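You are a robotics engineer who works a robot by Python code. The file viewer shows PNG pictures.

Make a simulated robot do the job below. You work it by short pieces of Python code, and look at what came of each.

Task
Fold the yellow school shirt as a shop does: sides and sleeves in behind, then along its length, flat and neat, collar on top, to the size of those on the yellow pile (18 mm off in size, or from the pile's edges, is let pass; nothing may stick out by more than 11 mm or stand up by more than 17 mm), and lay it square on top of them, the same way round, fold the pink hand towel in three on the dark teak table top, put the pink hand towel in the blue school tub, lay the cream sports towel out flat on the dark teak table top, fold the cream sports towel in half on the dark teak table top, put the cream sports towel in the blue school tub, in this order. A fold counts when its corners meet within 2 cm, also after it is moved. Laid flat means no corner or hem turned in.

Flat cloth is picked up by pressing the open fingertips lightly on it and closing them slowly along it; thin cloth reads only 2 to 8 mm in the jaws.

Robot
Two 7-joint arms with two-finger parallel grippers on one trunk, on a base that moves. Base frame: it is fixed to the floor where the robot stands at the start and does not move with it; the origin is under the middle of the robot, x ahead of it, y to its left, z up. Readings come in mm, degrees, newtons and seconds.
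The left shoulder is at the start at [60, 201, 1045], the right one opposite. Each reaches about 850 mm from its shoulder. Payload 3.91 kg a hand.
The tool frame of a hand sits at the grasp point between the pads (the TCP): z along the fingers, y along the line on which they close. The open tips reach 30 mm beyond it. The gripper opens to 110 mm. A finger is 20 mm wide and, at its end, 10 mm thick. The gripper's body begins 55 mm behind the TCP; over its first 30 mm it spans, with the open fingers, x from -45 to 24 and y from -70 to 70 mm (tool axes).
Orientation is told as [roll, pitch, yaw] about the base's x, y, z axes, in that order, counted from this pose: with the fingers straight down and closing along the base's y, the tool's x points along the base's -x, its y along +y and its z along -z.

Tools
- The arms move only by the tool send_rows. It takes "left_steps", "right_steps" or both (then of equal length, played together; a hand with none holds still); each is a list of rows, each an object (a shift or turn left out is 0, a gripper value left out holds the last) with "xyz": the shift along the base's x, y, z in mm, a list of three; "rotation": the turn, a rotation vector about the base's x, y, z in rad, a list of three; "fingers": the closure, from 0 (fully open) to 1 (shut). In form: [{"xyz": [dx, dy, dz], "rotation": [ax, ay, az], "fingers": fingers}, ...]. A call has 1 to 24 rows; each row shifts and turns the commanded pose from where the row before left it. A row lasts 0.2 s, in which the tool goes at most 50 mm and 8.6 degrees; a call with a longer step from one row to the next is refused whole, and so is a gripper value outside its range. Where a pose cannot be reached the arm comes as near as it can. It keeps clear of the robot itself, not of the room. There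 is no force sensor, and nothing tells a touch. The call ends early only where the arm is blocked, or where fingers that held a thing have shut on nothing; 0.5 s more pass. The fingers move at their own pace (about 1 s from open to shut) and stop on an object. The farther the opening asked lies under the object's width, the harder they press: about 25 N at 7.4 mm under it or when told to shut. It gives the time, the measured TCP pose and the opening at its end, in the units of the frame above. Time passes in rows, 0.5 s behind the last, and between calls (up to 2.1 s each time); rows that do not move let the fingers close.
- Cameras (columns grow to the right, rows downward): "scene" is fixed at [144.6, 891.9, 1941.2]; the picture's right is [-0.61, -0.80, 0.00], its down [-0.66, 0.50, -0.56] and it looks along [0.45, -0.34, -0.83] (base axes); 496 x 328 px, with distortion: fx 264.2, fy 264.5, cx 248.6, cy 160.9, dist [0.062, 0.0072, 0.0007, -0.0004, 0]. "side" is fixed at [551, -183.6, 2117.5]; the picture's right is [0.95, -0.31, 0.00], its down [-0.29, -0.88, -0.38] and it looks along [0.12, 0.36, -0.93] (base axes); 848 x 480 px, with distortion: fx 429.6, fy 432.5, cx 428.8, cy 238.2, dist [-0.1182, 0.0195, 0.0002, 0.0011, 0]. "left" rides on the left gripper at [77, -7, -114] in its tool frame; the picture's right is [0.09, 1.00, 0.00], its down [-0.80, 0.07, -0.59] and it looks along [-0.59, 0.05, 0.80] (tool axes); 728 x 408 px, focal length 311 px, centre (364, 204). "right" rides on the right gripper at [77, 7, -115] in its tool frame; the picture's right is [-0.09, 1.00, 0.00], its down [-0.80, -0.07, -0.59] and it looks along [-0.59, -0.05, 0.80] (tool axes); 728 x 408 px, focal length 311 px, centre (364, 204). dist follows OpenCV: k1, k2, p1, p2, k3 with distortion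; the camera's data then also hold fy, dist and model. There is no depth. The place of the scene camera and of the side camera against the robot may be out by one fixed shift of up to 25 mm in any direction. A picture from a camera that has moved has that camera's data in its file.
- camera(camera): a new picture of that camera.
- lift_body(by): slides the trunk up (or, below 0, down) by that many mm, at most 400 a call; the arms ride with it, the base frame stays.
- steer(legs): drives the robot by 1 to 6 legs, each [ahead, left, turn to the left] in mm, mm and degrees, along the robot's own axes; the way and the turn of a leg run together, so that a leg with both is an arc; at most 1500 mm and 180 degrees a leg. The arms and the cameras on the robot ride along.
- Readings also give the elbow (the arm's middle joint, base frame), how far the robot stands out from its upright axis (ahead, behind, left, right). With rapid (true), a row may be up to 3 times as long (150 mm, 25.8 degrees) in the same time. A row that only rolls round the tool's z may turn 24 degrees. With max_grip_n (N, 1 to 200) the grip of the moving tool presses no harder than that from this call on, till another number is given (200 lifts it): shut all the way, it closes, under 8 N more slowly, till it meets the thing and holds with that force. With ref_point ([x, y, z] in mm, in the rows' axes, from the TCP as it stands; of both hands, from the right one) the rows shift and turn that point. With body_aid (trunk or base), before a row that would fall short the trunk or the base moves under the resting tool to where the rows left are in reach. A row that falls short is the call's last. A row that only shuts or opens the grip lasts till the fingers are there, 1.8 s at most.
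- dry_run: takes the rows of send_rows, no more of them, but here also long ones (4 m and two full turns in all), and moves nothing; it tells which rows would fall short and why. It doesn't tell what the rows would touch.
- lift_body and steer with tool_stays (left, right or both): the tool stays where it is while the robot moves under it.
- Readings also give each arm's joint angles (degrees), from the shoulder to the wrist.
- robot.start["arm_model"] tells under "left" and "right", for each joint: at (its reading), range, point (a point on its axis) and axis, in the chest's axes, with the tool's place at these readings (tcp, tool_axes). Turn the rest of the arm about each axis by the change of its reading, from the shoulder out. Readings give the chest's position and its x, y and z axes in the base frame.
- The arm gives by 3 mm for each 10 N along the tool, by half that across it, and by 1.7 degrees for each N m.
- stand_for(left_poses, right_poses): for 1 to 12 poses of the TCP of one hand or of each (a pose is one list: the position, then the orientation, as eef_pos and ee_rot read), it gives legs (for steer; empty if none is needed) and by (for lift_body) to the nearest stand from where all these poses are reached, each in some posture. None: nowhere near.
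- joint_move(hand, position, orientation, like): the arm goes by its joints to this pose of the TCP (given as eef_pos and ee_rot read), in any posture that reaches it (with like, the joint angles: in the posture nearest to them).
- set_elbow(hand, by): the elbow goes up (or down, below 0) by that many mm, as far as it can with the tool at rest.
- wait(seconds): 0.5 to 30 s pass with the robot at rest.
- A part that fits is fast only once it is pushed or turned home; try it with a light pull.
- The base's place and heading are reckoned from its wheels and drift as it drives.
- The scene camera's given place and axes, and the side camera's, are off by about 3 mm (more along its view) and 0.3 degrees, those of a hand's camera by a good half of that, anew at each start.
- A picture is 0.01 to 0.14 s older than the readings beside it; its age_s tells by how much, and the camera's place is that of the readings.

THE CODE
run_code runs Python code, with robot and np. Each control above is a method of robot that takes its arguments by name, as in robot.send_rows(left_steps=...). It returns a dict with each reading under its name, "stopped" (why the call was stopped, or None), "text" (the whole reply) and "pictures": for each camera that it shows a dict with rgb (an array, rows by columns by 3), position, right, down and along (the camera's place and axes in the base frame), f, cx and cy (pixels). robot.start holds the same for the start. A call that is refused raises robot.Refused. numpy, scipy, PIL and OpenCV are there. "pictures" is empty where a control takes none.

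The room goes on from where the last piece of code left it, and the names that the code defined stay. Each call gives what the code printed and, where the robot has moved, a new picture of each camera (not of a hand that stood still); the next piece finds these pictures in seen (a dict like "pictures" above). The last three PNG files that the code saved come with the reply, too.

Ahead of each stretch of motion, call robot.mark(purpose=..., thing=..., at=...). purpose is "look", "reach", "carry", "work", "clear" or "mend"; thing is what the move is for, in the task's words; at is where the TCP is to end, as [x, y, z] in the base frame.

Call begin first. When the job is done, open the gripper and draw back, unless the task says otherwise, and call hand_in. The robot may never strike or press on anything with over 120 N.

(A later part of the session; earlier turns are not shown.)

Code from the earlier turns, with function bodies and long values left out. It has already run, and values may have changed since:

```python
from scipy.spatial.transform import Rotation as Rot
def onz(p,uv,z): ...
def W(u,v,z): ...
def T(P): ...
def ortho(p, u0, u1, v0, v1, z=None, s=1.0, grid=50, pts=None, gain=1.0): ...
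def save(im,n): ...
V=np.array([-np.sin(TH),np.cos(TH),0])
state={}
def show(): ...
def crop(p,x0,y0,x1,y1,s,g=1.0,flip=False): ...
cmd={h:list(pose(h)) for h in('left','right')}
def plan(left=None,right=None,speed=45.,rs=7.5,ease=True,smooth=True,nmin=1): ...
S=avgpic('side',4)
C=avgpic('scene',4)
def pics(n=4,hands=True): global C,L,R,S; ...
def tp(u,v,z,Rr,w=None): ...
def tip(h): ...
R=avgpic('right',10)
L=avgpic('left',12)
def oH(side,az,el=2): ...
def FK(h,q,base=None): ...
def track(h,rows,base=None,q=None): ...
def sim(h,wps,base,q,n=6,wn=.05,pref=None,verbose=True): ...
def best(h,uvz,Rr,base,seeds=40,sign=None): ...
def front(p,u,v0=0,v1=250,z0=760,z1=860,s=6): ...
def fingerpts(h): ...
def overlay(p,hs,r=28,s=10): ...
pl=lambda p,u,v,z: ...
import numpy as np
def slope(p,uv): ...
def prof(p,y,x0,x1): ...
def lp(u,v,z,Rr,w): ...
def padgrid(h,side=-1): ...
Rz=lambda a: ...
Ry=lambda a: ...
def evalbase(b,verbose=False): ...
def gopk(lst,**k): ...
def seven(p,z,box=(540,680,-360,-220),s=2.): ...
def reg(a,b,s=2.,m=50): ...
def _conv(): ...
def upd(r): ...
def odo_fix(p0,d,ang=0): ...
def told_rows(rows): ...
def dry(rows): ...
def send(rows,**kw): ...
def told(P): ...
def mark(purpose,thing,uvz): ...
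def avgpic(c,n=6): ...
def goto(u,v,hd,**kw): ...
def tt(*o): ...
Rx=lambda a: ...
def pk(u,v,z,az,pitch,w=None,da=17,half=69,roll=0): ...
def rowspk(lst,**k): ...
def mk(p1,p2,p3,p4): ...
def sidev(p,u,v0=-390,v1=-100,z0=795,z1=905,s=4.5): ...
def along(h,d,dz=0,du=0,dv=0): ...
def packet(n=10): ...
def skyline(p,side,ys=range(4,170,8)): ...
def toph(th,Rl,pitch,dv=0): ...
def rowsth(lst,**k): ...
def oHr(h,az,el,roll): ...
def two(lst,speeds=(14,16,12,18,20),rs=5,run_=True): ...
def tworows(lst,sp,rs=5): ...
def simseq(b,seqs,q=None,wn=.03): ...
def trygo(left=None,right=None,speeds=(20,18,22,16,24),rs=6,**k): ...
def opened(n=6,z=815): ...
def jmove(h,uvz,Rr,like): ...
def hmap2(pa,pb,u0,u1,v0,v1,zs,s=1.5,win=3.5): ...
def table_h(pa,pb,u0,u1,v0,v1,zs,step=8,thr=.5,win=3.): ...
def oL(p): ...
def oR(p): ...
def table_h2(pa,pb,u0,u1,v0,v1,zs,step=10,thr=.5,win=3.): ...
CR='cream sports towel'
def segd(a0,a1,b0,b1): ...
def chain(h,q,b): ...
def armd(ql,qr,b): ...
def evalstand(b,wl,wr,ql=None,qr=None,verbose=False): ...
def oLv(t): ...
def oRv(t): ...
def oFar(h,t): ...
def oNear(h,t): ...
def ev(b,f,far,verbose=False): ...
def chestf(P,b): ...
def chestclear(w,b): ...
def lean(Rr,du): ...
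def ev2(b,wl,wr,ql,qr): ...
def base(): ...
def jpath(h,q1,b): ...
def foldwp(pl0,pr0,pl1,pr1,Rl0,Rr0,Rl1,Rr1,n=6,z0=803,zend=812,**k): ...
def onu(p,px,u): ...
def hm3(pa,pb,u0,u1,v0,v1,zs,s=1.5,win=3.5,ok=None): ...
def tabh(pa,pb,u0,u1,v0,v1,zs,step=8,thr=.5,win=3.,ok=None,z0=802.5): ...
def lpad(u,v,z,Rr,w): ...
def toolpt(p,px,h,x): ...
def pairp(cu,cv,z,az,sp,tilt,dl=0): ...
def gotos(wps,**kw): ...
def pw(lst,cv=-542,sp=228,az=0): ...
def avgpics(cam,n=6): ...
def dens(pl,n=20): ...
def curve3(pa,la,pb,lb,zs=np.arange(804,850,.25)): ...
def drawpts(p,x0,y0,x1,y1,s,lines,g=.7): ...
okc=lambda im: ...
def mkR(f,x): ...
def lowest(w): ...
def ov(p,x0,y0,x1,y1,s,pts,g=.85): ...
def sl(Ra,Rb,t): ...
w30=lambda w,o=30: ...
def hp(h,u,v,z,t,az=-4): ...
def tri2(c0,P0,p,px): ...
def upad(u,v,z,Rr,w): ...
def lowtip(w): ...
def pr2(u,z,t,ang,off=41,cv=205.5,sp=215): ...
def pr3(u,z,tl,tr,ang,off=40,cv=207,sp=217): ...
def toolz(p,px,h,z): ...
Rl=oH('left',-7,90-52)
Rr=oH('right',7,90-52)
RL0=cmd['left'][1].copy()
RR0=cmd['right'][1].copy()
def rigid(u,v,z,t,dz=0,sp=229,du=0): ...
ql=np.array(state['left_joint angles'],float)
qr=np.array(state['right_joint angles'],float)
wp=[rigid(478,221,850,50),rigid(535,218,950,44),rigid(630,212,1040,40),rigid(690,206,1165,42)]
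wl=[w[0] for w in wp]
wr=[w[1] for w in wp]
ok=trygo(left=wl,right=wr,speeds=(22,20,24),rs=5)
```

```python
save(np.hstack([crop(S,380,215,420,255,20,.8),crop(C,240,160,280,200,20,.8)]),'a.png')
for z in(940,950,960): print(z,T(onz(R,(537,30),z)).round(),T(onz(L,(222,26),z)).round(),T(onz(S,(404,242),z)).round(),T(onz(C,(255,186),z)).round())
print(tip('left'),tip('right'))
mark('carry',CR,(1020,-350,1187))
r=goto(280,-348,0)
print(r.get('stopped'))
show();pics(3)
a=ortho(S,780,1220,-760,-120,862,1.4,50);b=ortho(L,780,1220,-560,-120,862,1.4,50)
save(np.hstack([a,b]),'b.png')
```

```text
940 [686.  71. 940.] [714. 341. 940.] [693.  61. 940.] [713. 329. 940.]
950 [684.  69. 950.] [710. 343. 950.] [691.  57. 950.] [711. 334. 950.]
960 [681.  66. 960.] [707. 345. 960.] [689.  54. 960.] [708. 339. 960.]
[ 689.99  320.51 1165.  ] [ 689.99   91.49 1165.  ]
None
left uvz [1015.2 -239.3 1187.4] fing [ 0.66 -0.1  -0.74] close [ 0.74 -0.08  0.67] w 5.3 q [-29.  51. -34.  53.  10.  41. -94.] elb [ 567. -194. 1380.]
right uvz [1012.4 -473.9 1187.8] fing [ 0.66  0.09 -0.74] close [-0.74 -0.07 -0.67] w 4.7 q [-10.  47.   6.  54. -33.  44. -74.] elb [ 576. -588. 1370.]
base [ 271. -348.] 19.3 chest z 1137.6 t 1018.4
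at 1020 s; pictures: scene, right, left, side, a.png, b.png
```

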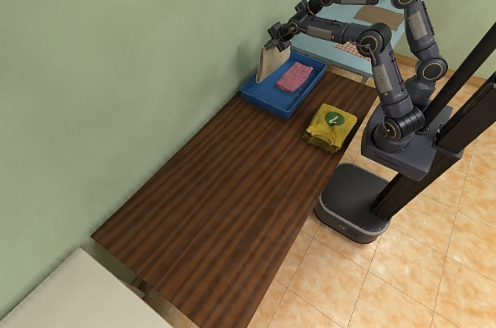

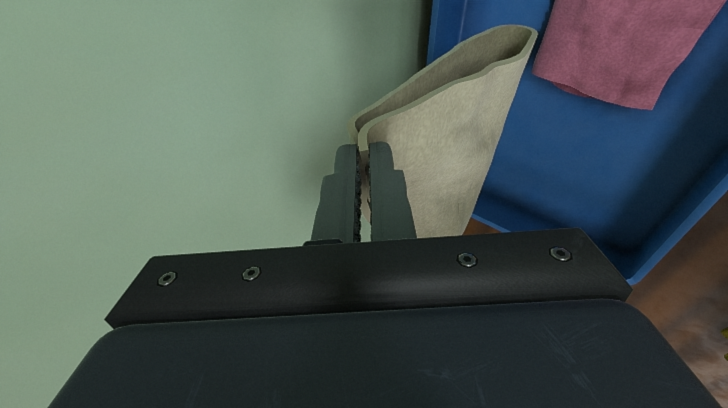

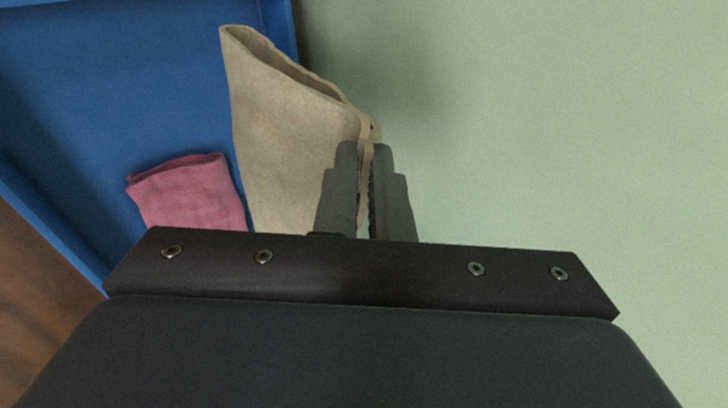

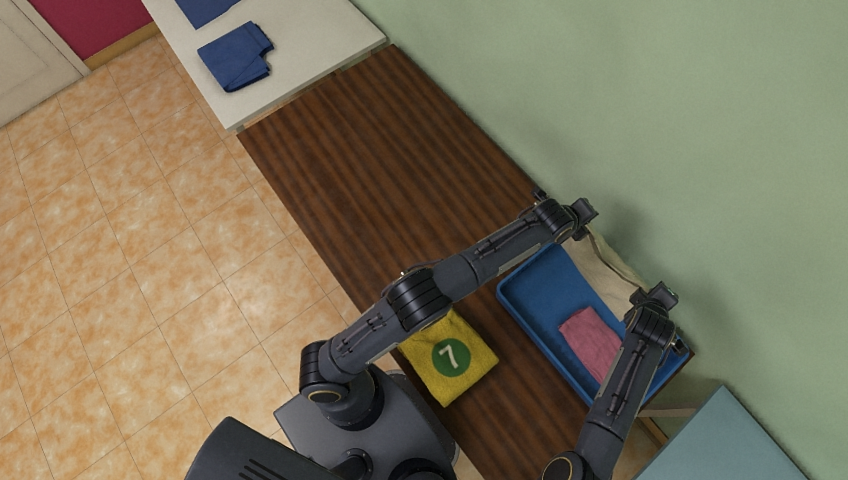

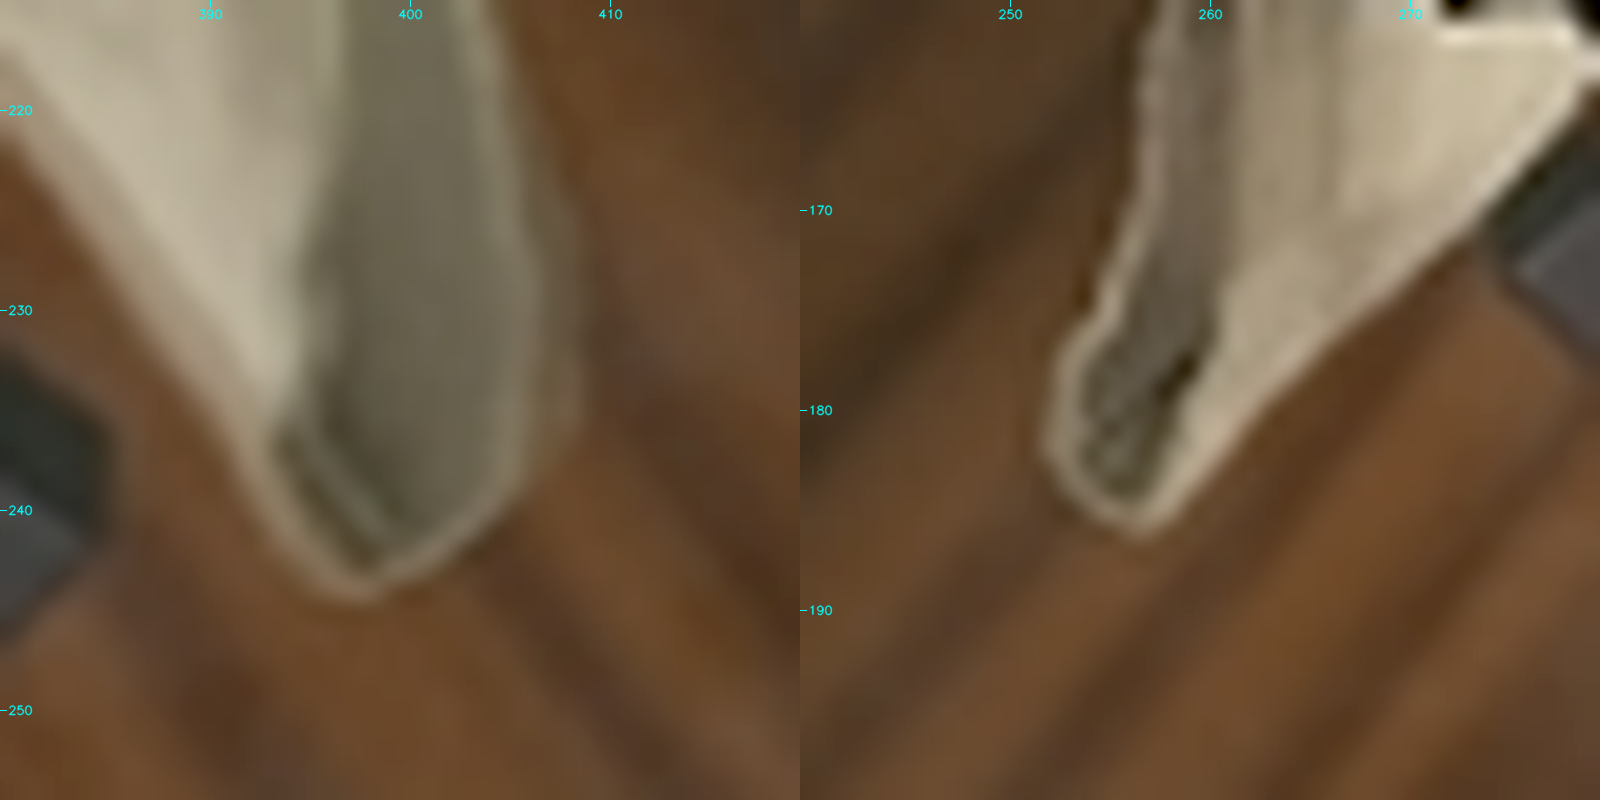

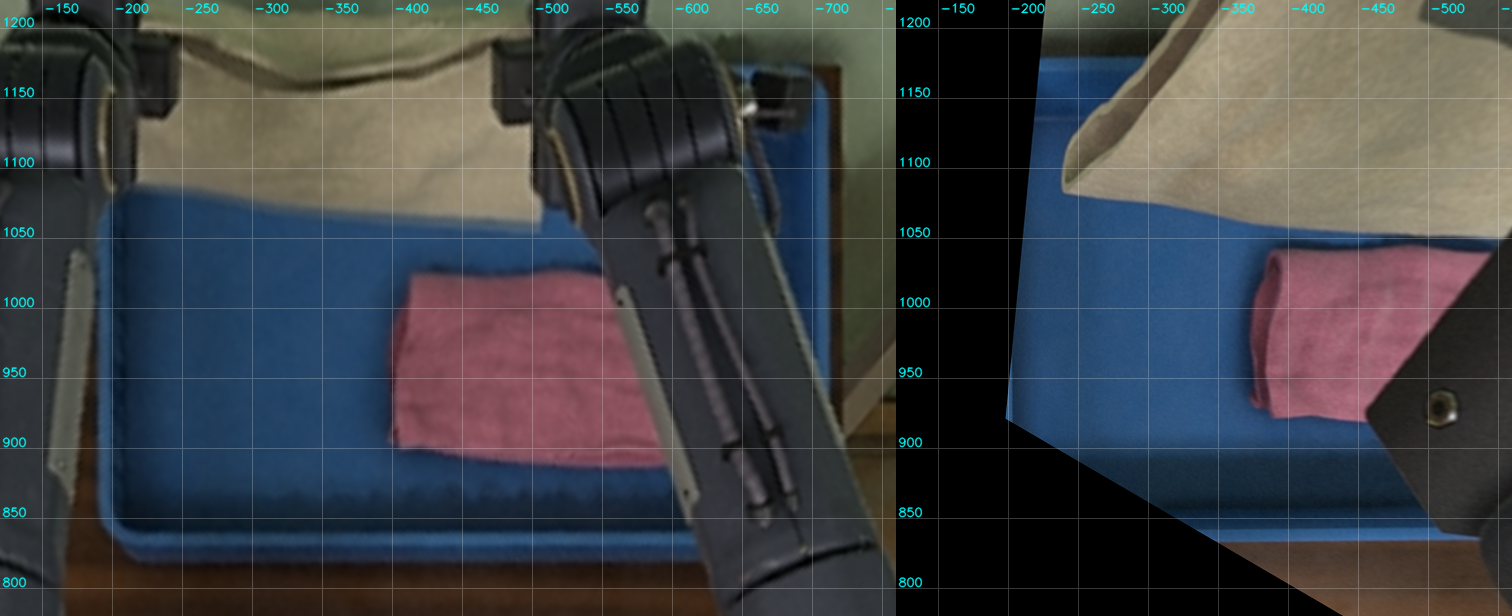

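```python
a=ortho(S,800,1100,-600,-160,815,1.5,20);b=ortho(L,800,1100,-600,-160,815,1.5,20);c=ortho(R,800,1100,-600,-160,815,1.5,20)
a2=ortho(S,800,1100,-600,-160,862,1.5,20);b2=ortho(L,800,1100,-600,-160,862,1.5,20);c2=ortho(R,800,1100,-600,-160,862,1.5,20)
save(np.vstack([np.hstack([a,b,c]),np.hstack([a2,b2,c2])]),'b.png')
print(tip('left'),tip('right'),base())
```

```text
[1035.67 -242.06 1165.2 ] [1032.05 -470.81 1164.96] (270.7674559440504, -348.3527781090036, 1135, -0.1999999999999993)
at 1020 s; pictures: b.png
```

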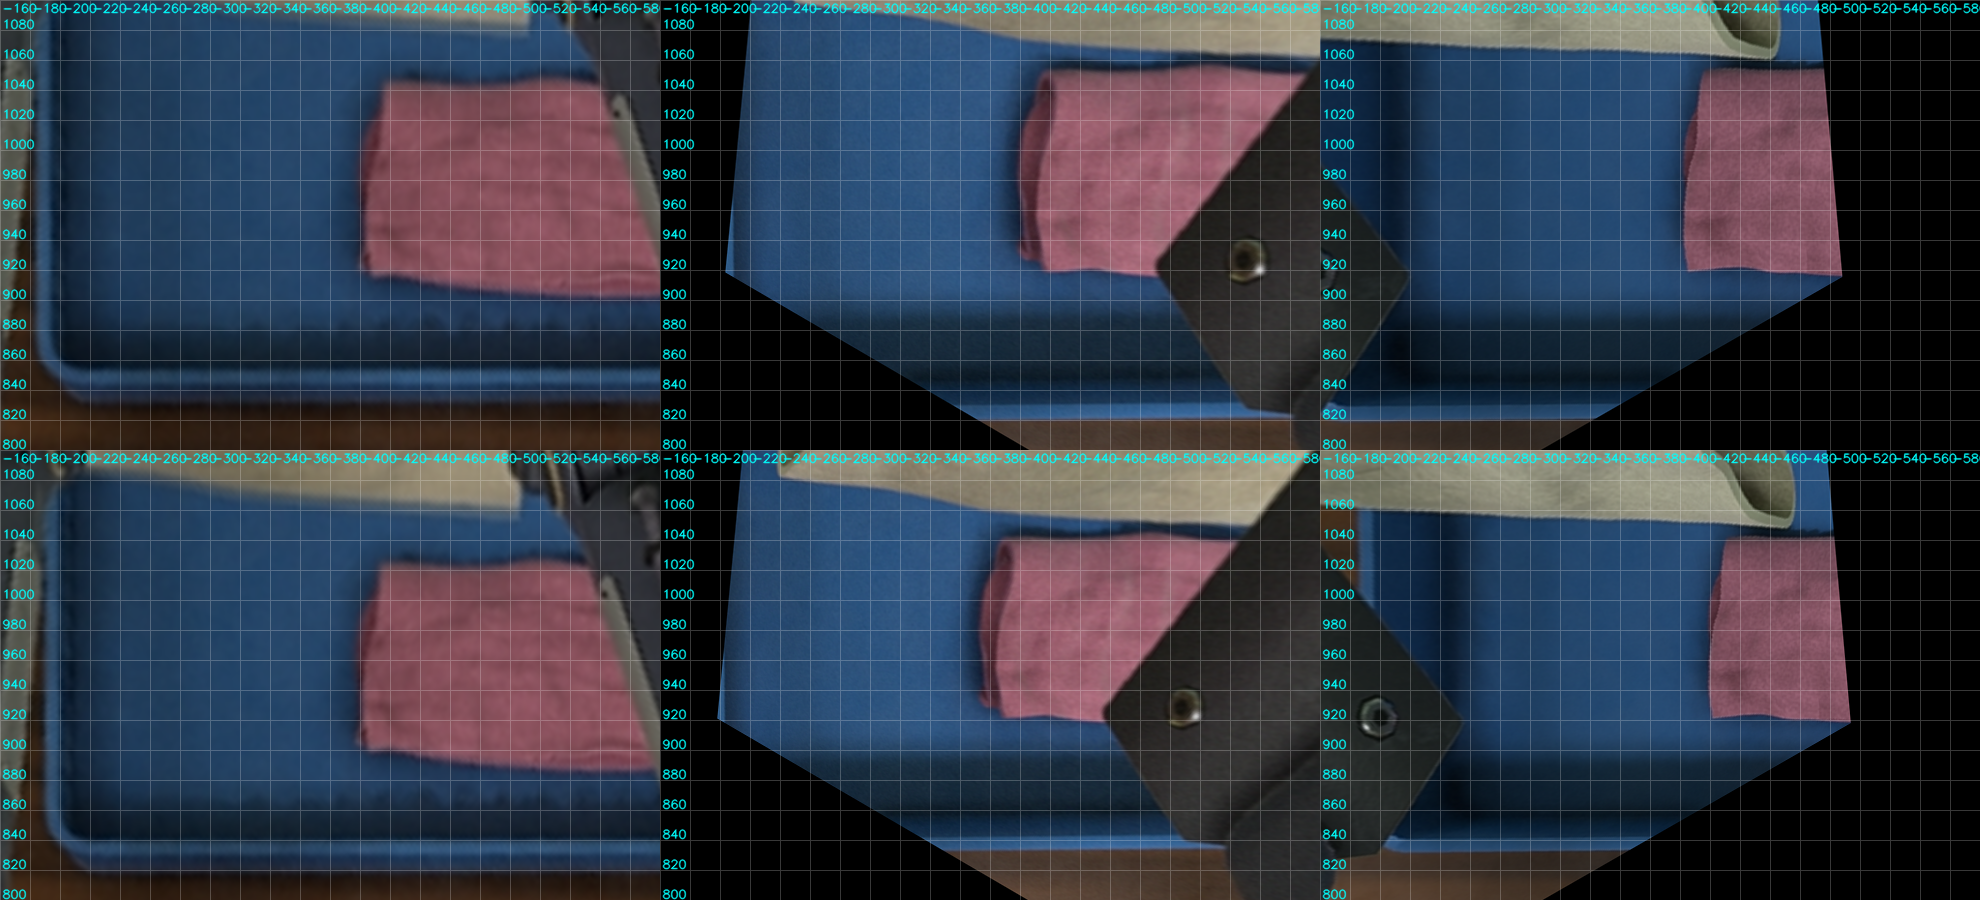

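```python
odo_fix((950,-380),(-5,-2),0)
Q=Rot.from_rotvec(V*np.radians(52-42)).as_matrix()
ql=np.array(state['left_joint angles'],float);qr=np.array(state['right_joint angles'],float)
wa=[rigid(1080,-357,1110,47),rigid(1112,-355,1050,51),rigid(1116,-355,1016,51)]
wb=[rigid(1085,-355,978,46),rigid(1025,-355,920,38,4),rigid(972,-355,868,29,10),rigid(945,-355,842,24,15)]
wp=wa+wb
print(ev2(base(),[w[0] for w in wp],[w[1] for w in wp],ql,qr))
print(dry(plan(left=[w[0] for w in wp],right=[w[1] for w in wp],speed=20))['text'][:400])
def rimclear(w):
    P=np.array([[x,y,z] for x in(-45,24) for y in(-70,70) for z in np.linspace(-55,-85,4)]+[[x,y,-55] for x in(-45,24) for y in np.linspace(-70,70,15)])
    t=T(W(*w[0])+P@w[1].T);du=np.maximum(np.maximum(830-t[:,0],t[:,0]-840),0);dz=np.maximum(t[:,2]-862,0)
    dv=np.maximum(np.maximum(-200-t[:,1],t[:,1]+189),0)
    return np.hypot(du,dz).min().round(),np.hypot(dv,dz).min().round()
print([(rimclear(a),rimclear(b)) for a,b in wp+[rigid(930,-355,824,22,17)]])
```

```text
[(0.0, 234, 43, 461), (0.0, 234, 38, 488), (0.0, 234, 38, 492), (0.0, 234, 46, 468), (0.0, 234, 60, 423), (0.0, 234, 66, 384), (0.0, 235, 68, 365)]
every row is in reach
[((np.float64(284.0), np.float64(255.0)), (np.float64(284.0), np.float64(350.0))), ((np.float64(244.0), np.float64(187.0)), (np.float64(244.0), np.float64(303.0))), ((np.float64(221.0), np.float64(153.0)), (np.float64(221.0), np.float64(283.0))), ((np.float64(181.0), np.float64(124.0)), (np.float64(181.0), np.float64(269.0))), ((np.float64(109.0), np.float64(79.0)), (np.float64(112.0), np.float64(253.0))), ((np.float64(50.0), np.float64(40.0)), (np.float64(59.0), np.float64(244.0))), ((np.float64(22.0), np.float64(20.0)), (np.float64(36.0), np.float64(241.0))), ((np.float64(4.0), np.float64(5.0)),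 (np.float64(21.0), np.float64(239.0)))]
at 1020 s; pictures: scene, side
```

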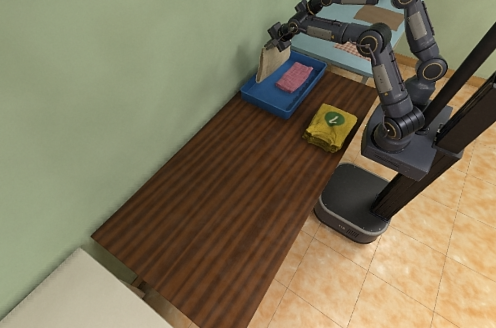

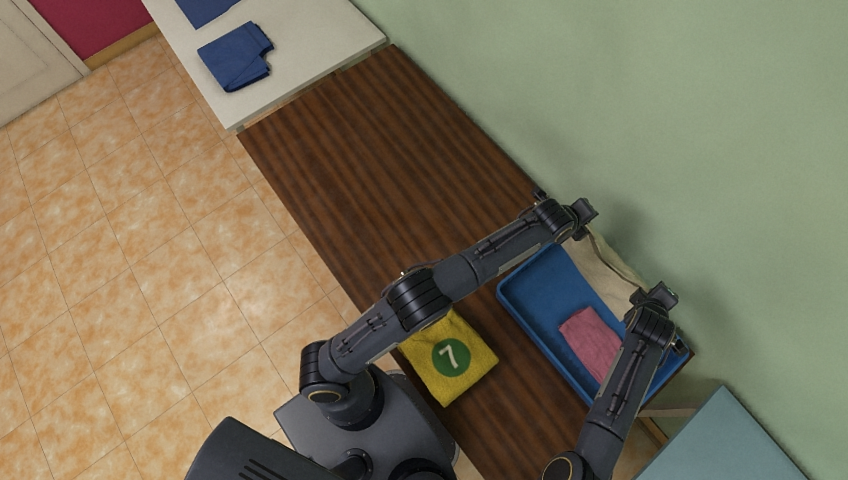

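```python
wa=[rigid(1080,-358,1110,46,du=-5),rigid(1108,-357,1055,49,du=-10),rigid(1113,-357,1018,50,du=-10)]
mark('carry',CR,(1090,-357,1037))
ok=trygo(left=[w[0] for w in wa],right=[w[1] for w in wa],speeds=(14,12,16),rs=4);print(ok)
show();pics(3)
save(np.hstack([crop(L,100,0,420,230,3,.7),crop(R,310,0,630,230,3,.7)]),'b.png')
a=ortho(S,820,1220,-600,-160,810,1.5,20);b=ortho(L,820,1220,-600,-160,810,1.5,20);c=ortho(R,820,1220,-600,-160,810,1.5,20)
save(np.hstack([a,b,c]),'a.png')
```

```text
True
left uvz [1084.6 -240.1 1037.4] fing [ 0.76 -0.1  -0.64] close [ 0.64 -0.07  0.76] w 5.3 q [-17.  70. -27.  46.  12.  20. -97.] elb [ 633. -197. 1280.]
right uvz [1095.8 -474.9 1037.9] fing [ 0.76  0.1  -0.65] close [-0.64 -0.08 -0.76] w 4.7 q [ -5.  70.   4.  40. -36.  25. -75.] elb [ 645. -567. 1258.]
base [ 266. -350.] 19.3 chest z 1137.6 t 1022.8
at 1023 s; pictures: scene, right, left, side, b.png, a.png
```

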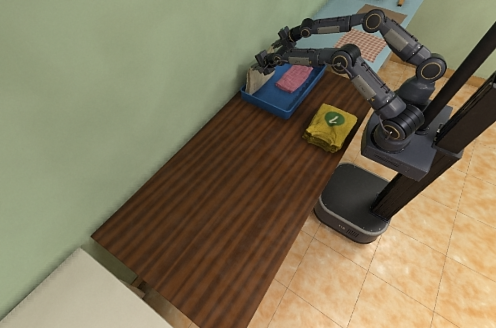

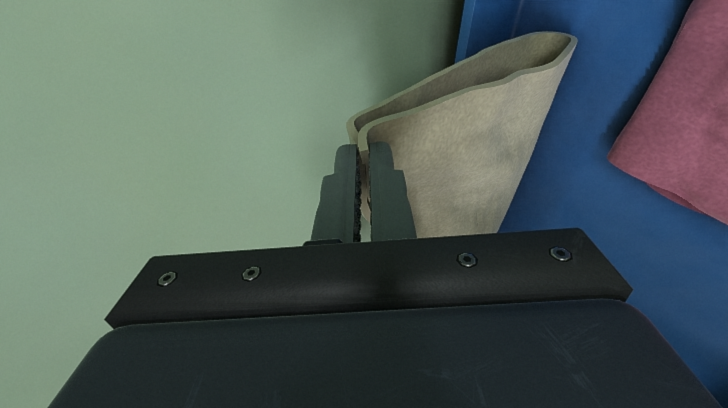

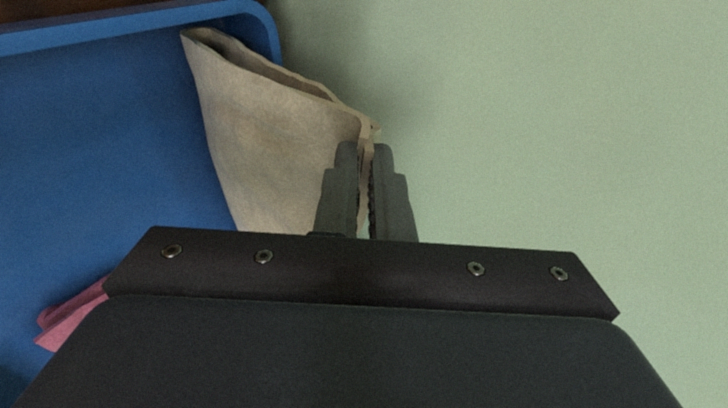

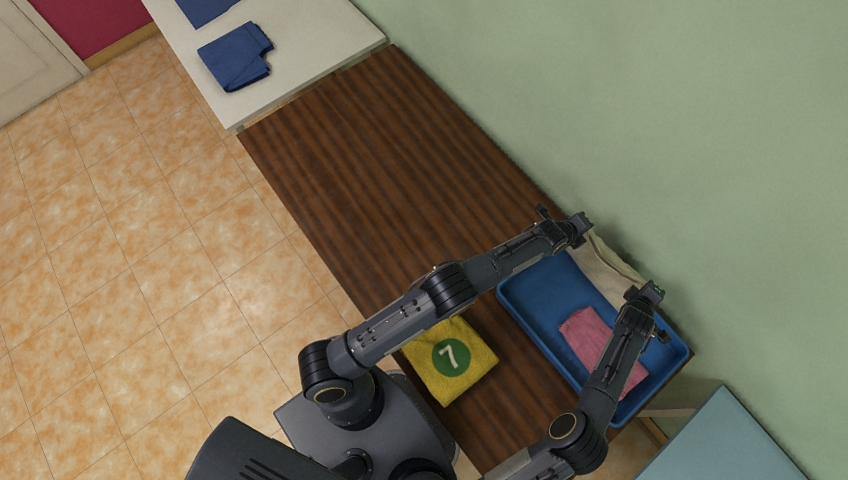

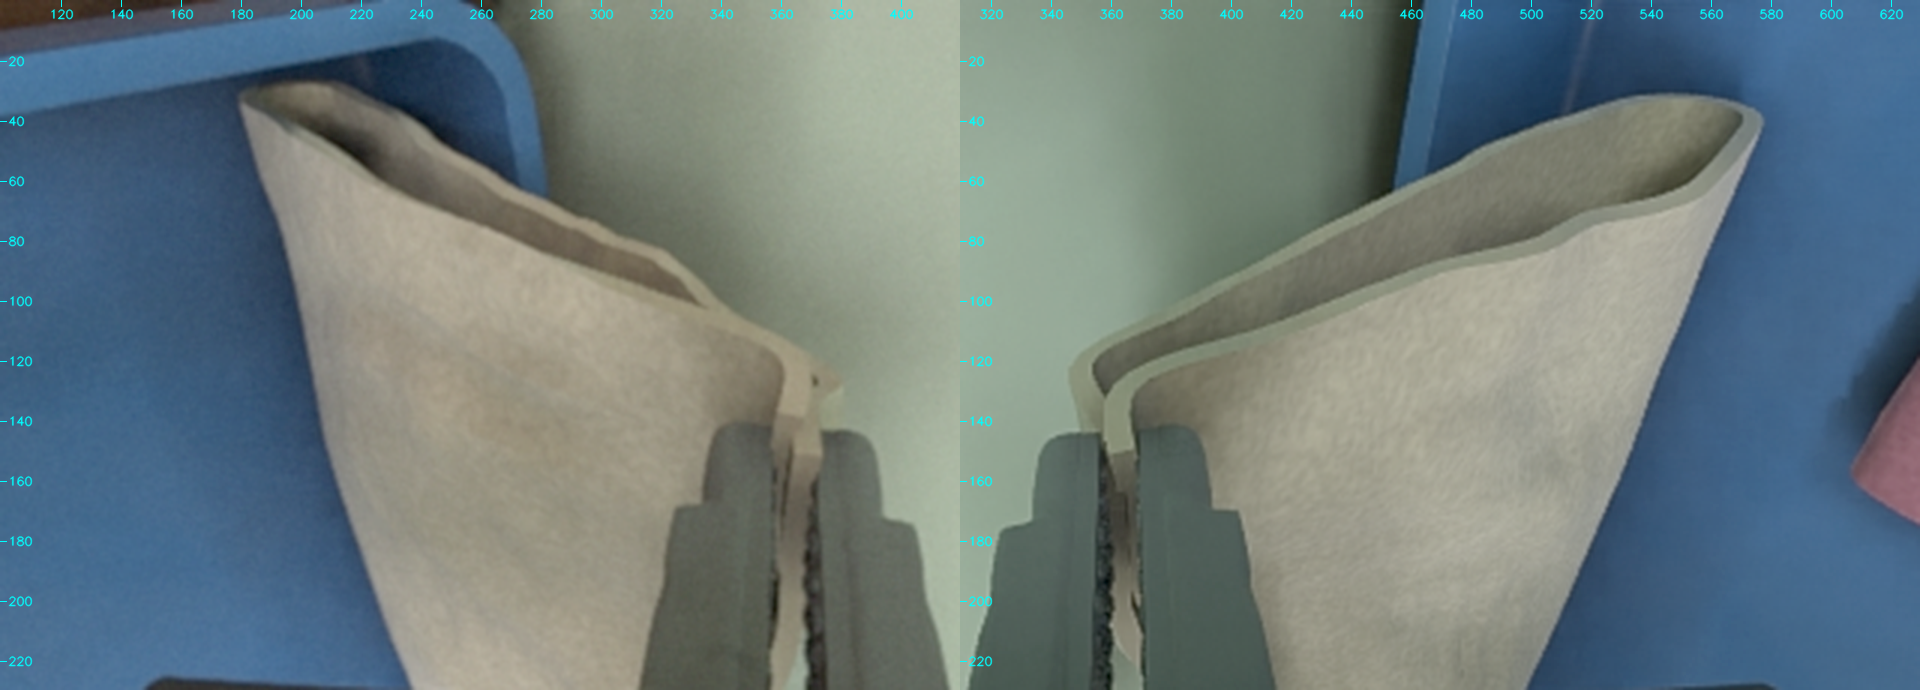

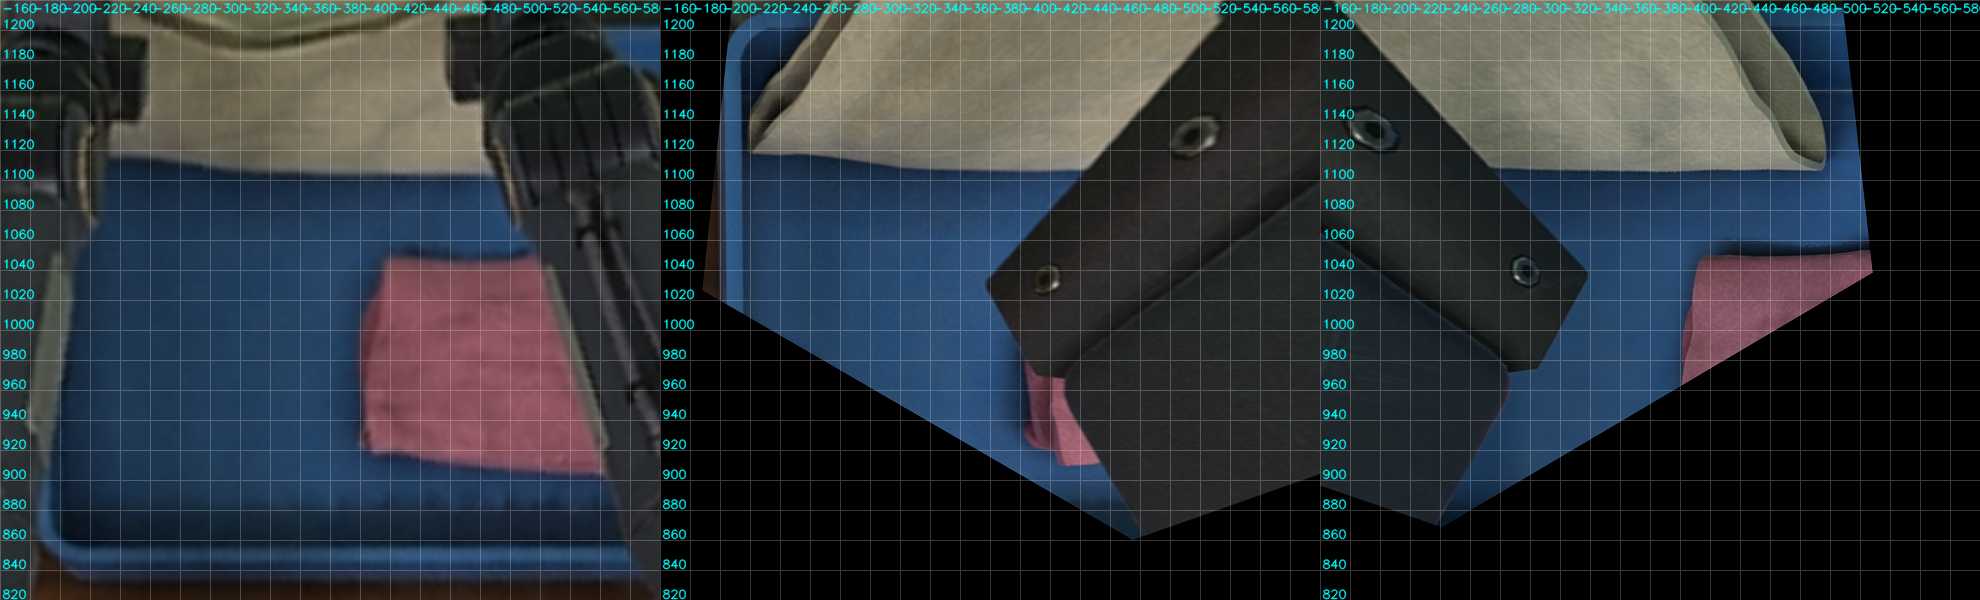

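```python
wb=[rigid(1098,-357,984,47,du=-6),rigid(1040,-357,922,38,4,du=-3),rigid(982,-358,868,29,11),rigid(952,-358,842,23,16)]
mark('carry',CR,(940,-358,870))
ok=trygo(left=[w[0] for w in wb],right=[w[1] for w in wb],speeds=(15,13,17),rs=4);print(ok)
show();pics(3)
save(np.hstack([crop(L,280,20,640,230,2.7,.7),crop(R,90,20,450,230,2.7,.7)]),'b.png')
a=ortho(S,820,1220,-600,-160,812,2,20);b=ortho(C,820,1220,-600,-160,812,2,20)
save(np.hstack([a,b]),'a.png')
```

```text
True
left uvz [ 939.2 -241.3  861. ] fing [ 0.38 -0.09 -0.92] close [ 0.92 -0.07  0.39] w 5.1 q [-17.  72. -25.  68.  14.  22. -98.] elb [ 637. -203. 1271.]
right uvz [ 940.1 -475.8  878.2] fing [ 0.38  0.1  -0.92] close [-0.92 -0.08 -0.39] w 4.5 q [ -3.  66.   1.  69. -34.  26. -69.] elb [ 638. -584. 1271.]
base [ 266. -350.] 19.3 chest z 1137.8 t 1027.3
at 1027 s; pictures: scene, right, left, side, b.png, a.png
```

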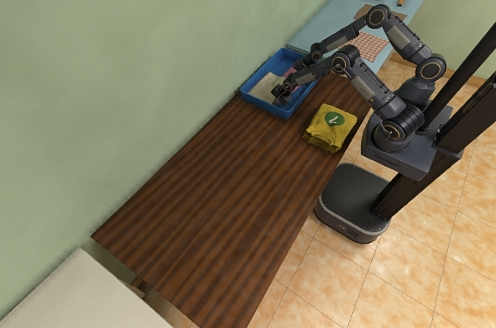

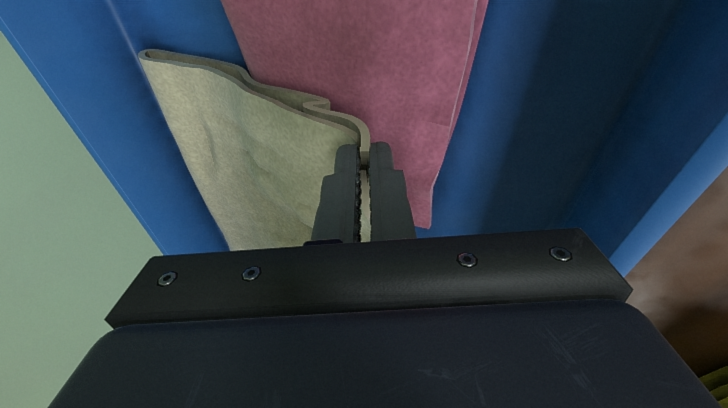

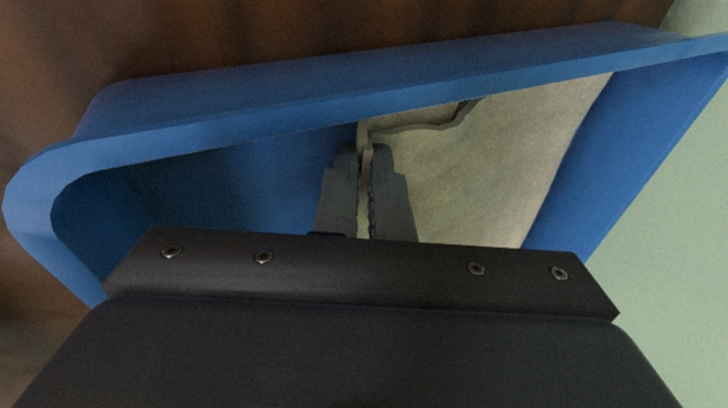

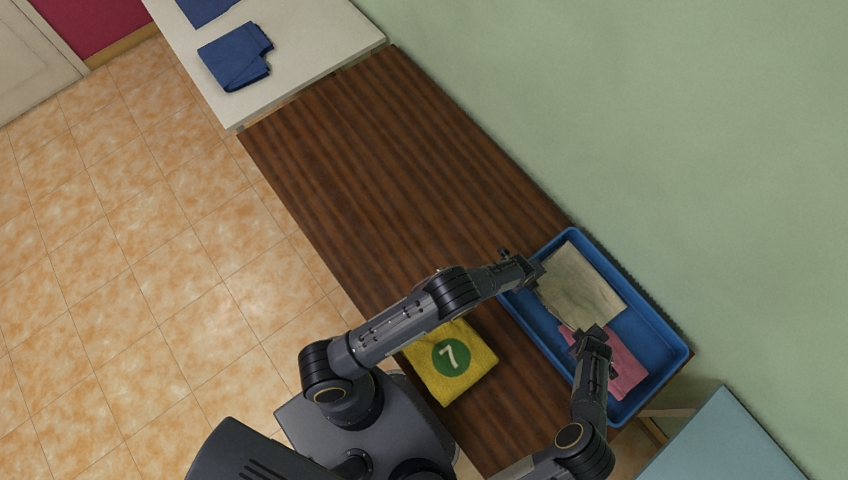

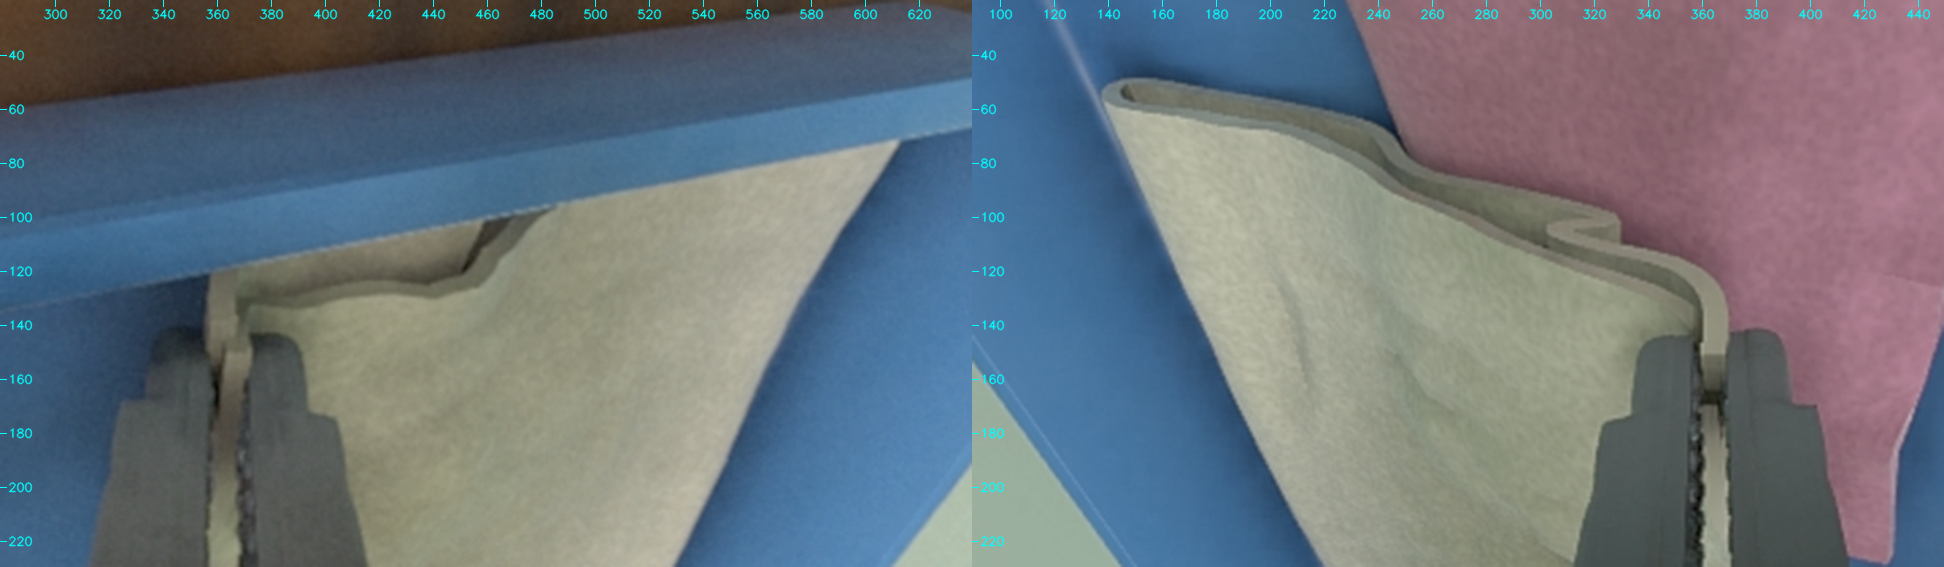

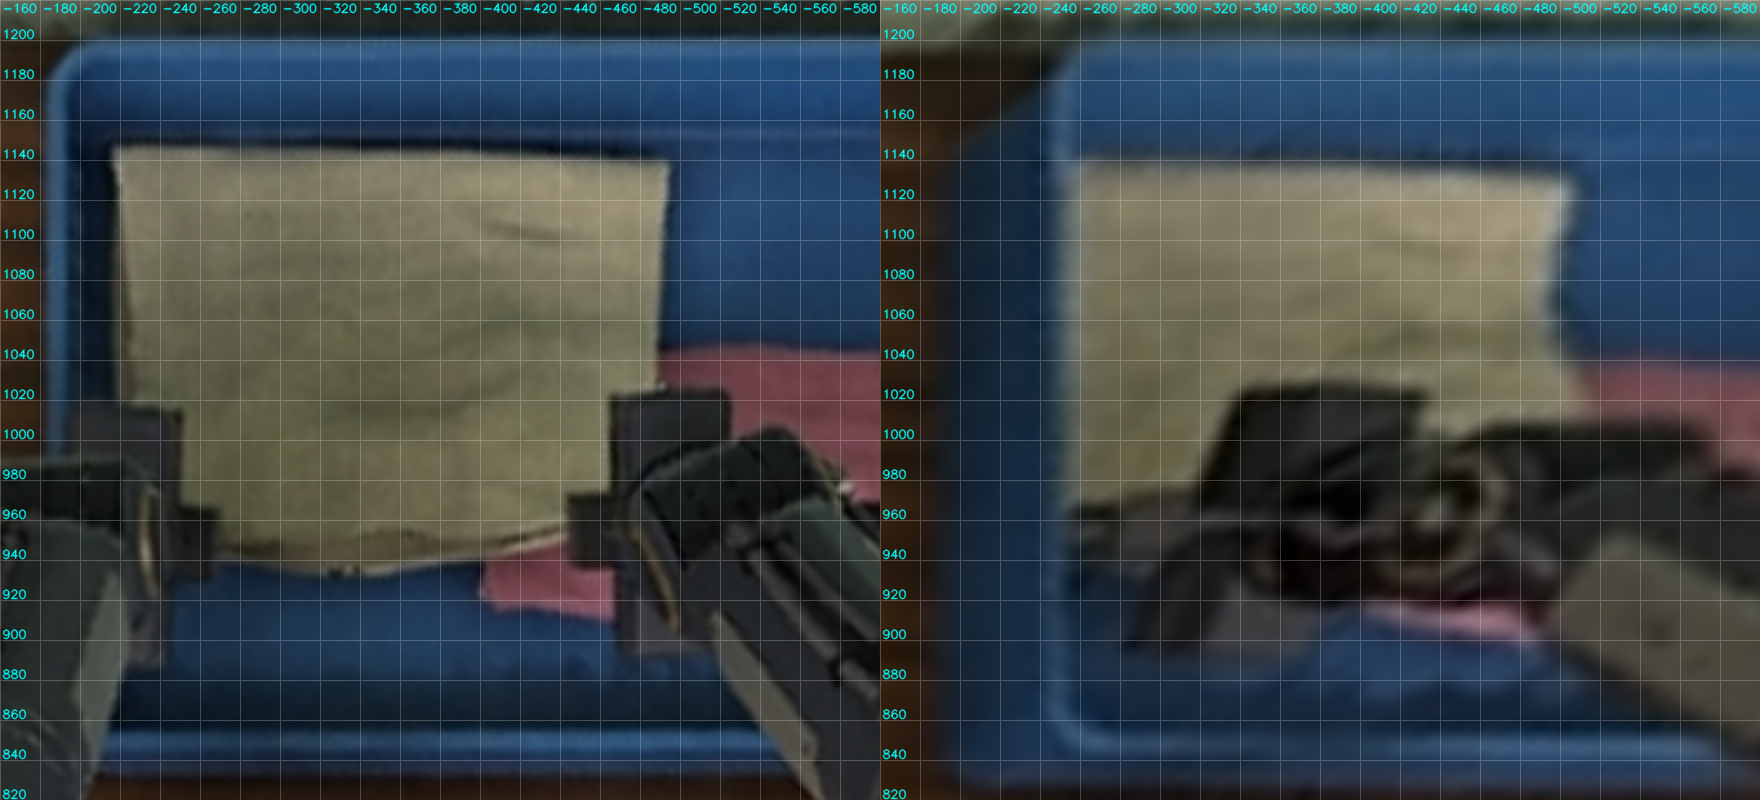

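```python
wb=[rigid(940,-358,838,22,17,du=5),rigid(931,-358,829,21,15,du=10)]
print([(rimclear(a),rimclear(b)) for a,b in wb])
ok=trygo(left=[w[0] for w in wb],right=[w[1] for w in wb],speeds=(6,5),rs=4);print(ok)
show();pics(3)
save(np.hstack([crop(L,280,20,640,230,2.7,.7),crop(R,90,20,450,230,2.7,.7)]),'b.png')
a=ortho(S,820,1220,-720,-160,812,2,20)
save(a,'a.png')
```

```text
[((np.float64(20.0), np.float64(19.0)), (np.float64(35.0), np.float64(244.0))), ((np.float64(12.0), np.float64(13.0)), (np.float64(27.0), np.float64(243.0)))]
True
left uvz [ 924.6 -241.1  849.4] fing [ 0.35 -0.09 -0.93] close [ 0.93 -0.07  0.36] w 5.1 q [-17.  72. -24.  70.  13.  22. -98.] elb [ 637. -202. 1270.]
right uvz [ 915.2 -475.7  864.6] fing [ 0.36  0.1  -0.93] close [-0.93 -0.08 -0.37] w 4.5 q [ -4.  65.  -1.  74. -34.  23. -67.] elb [ 636. -584. 1277.]
base [ 266. -350.] 19.3 chest z 1137.8 t 1029.0
at 1029 s; pictures: scene, right, left, side, b.png, a.png
```

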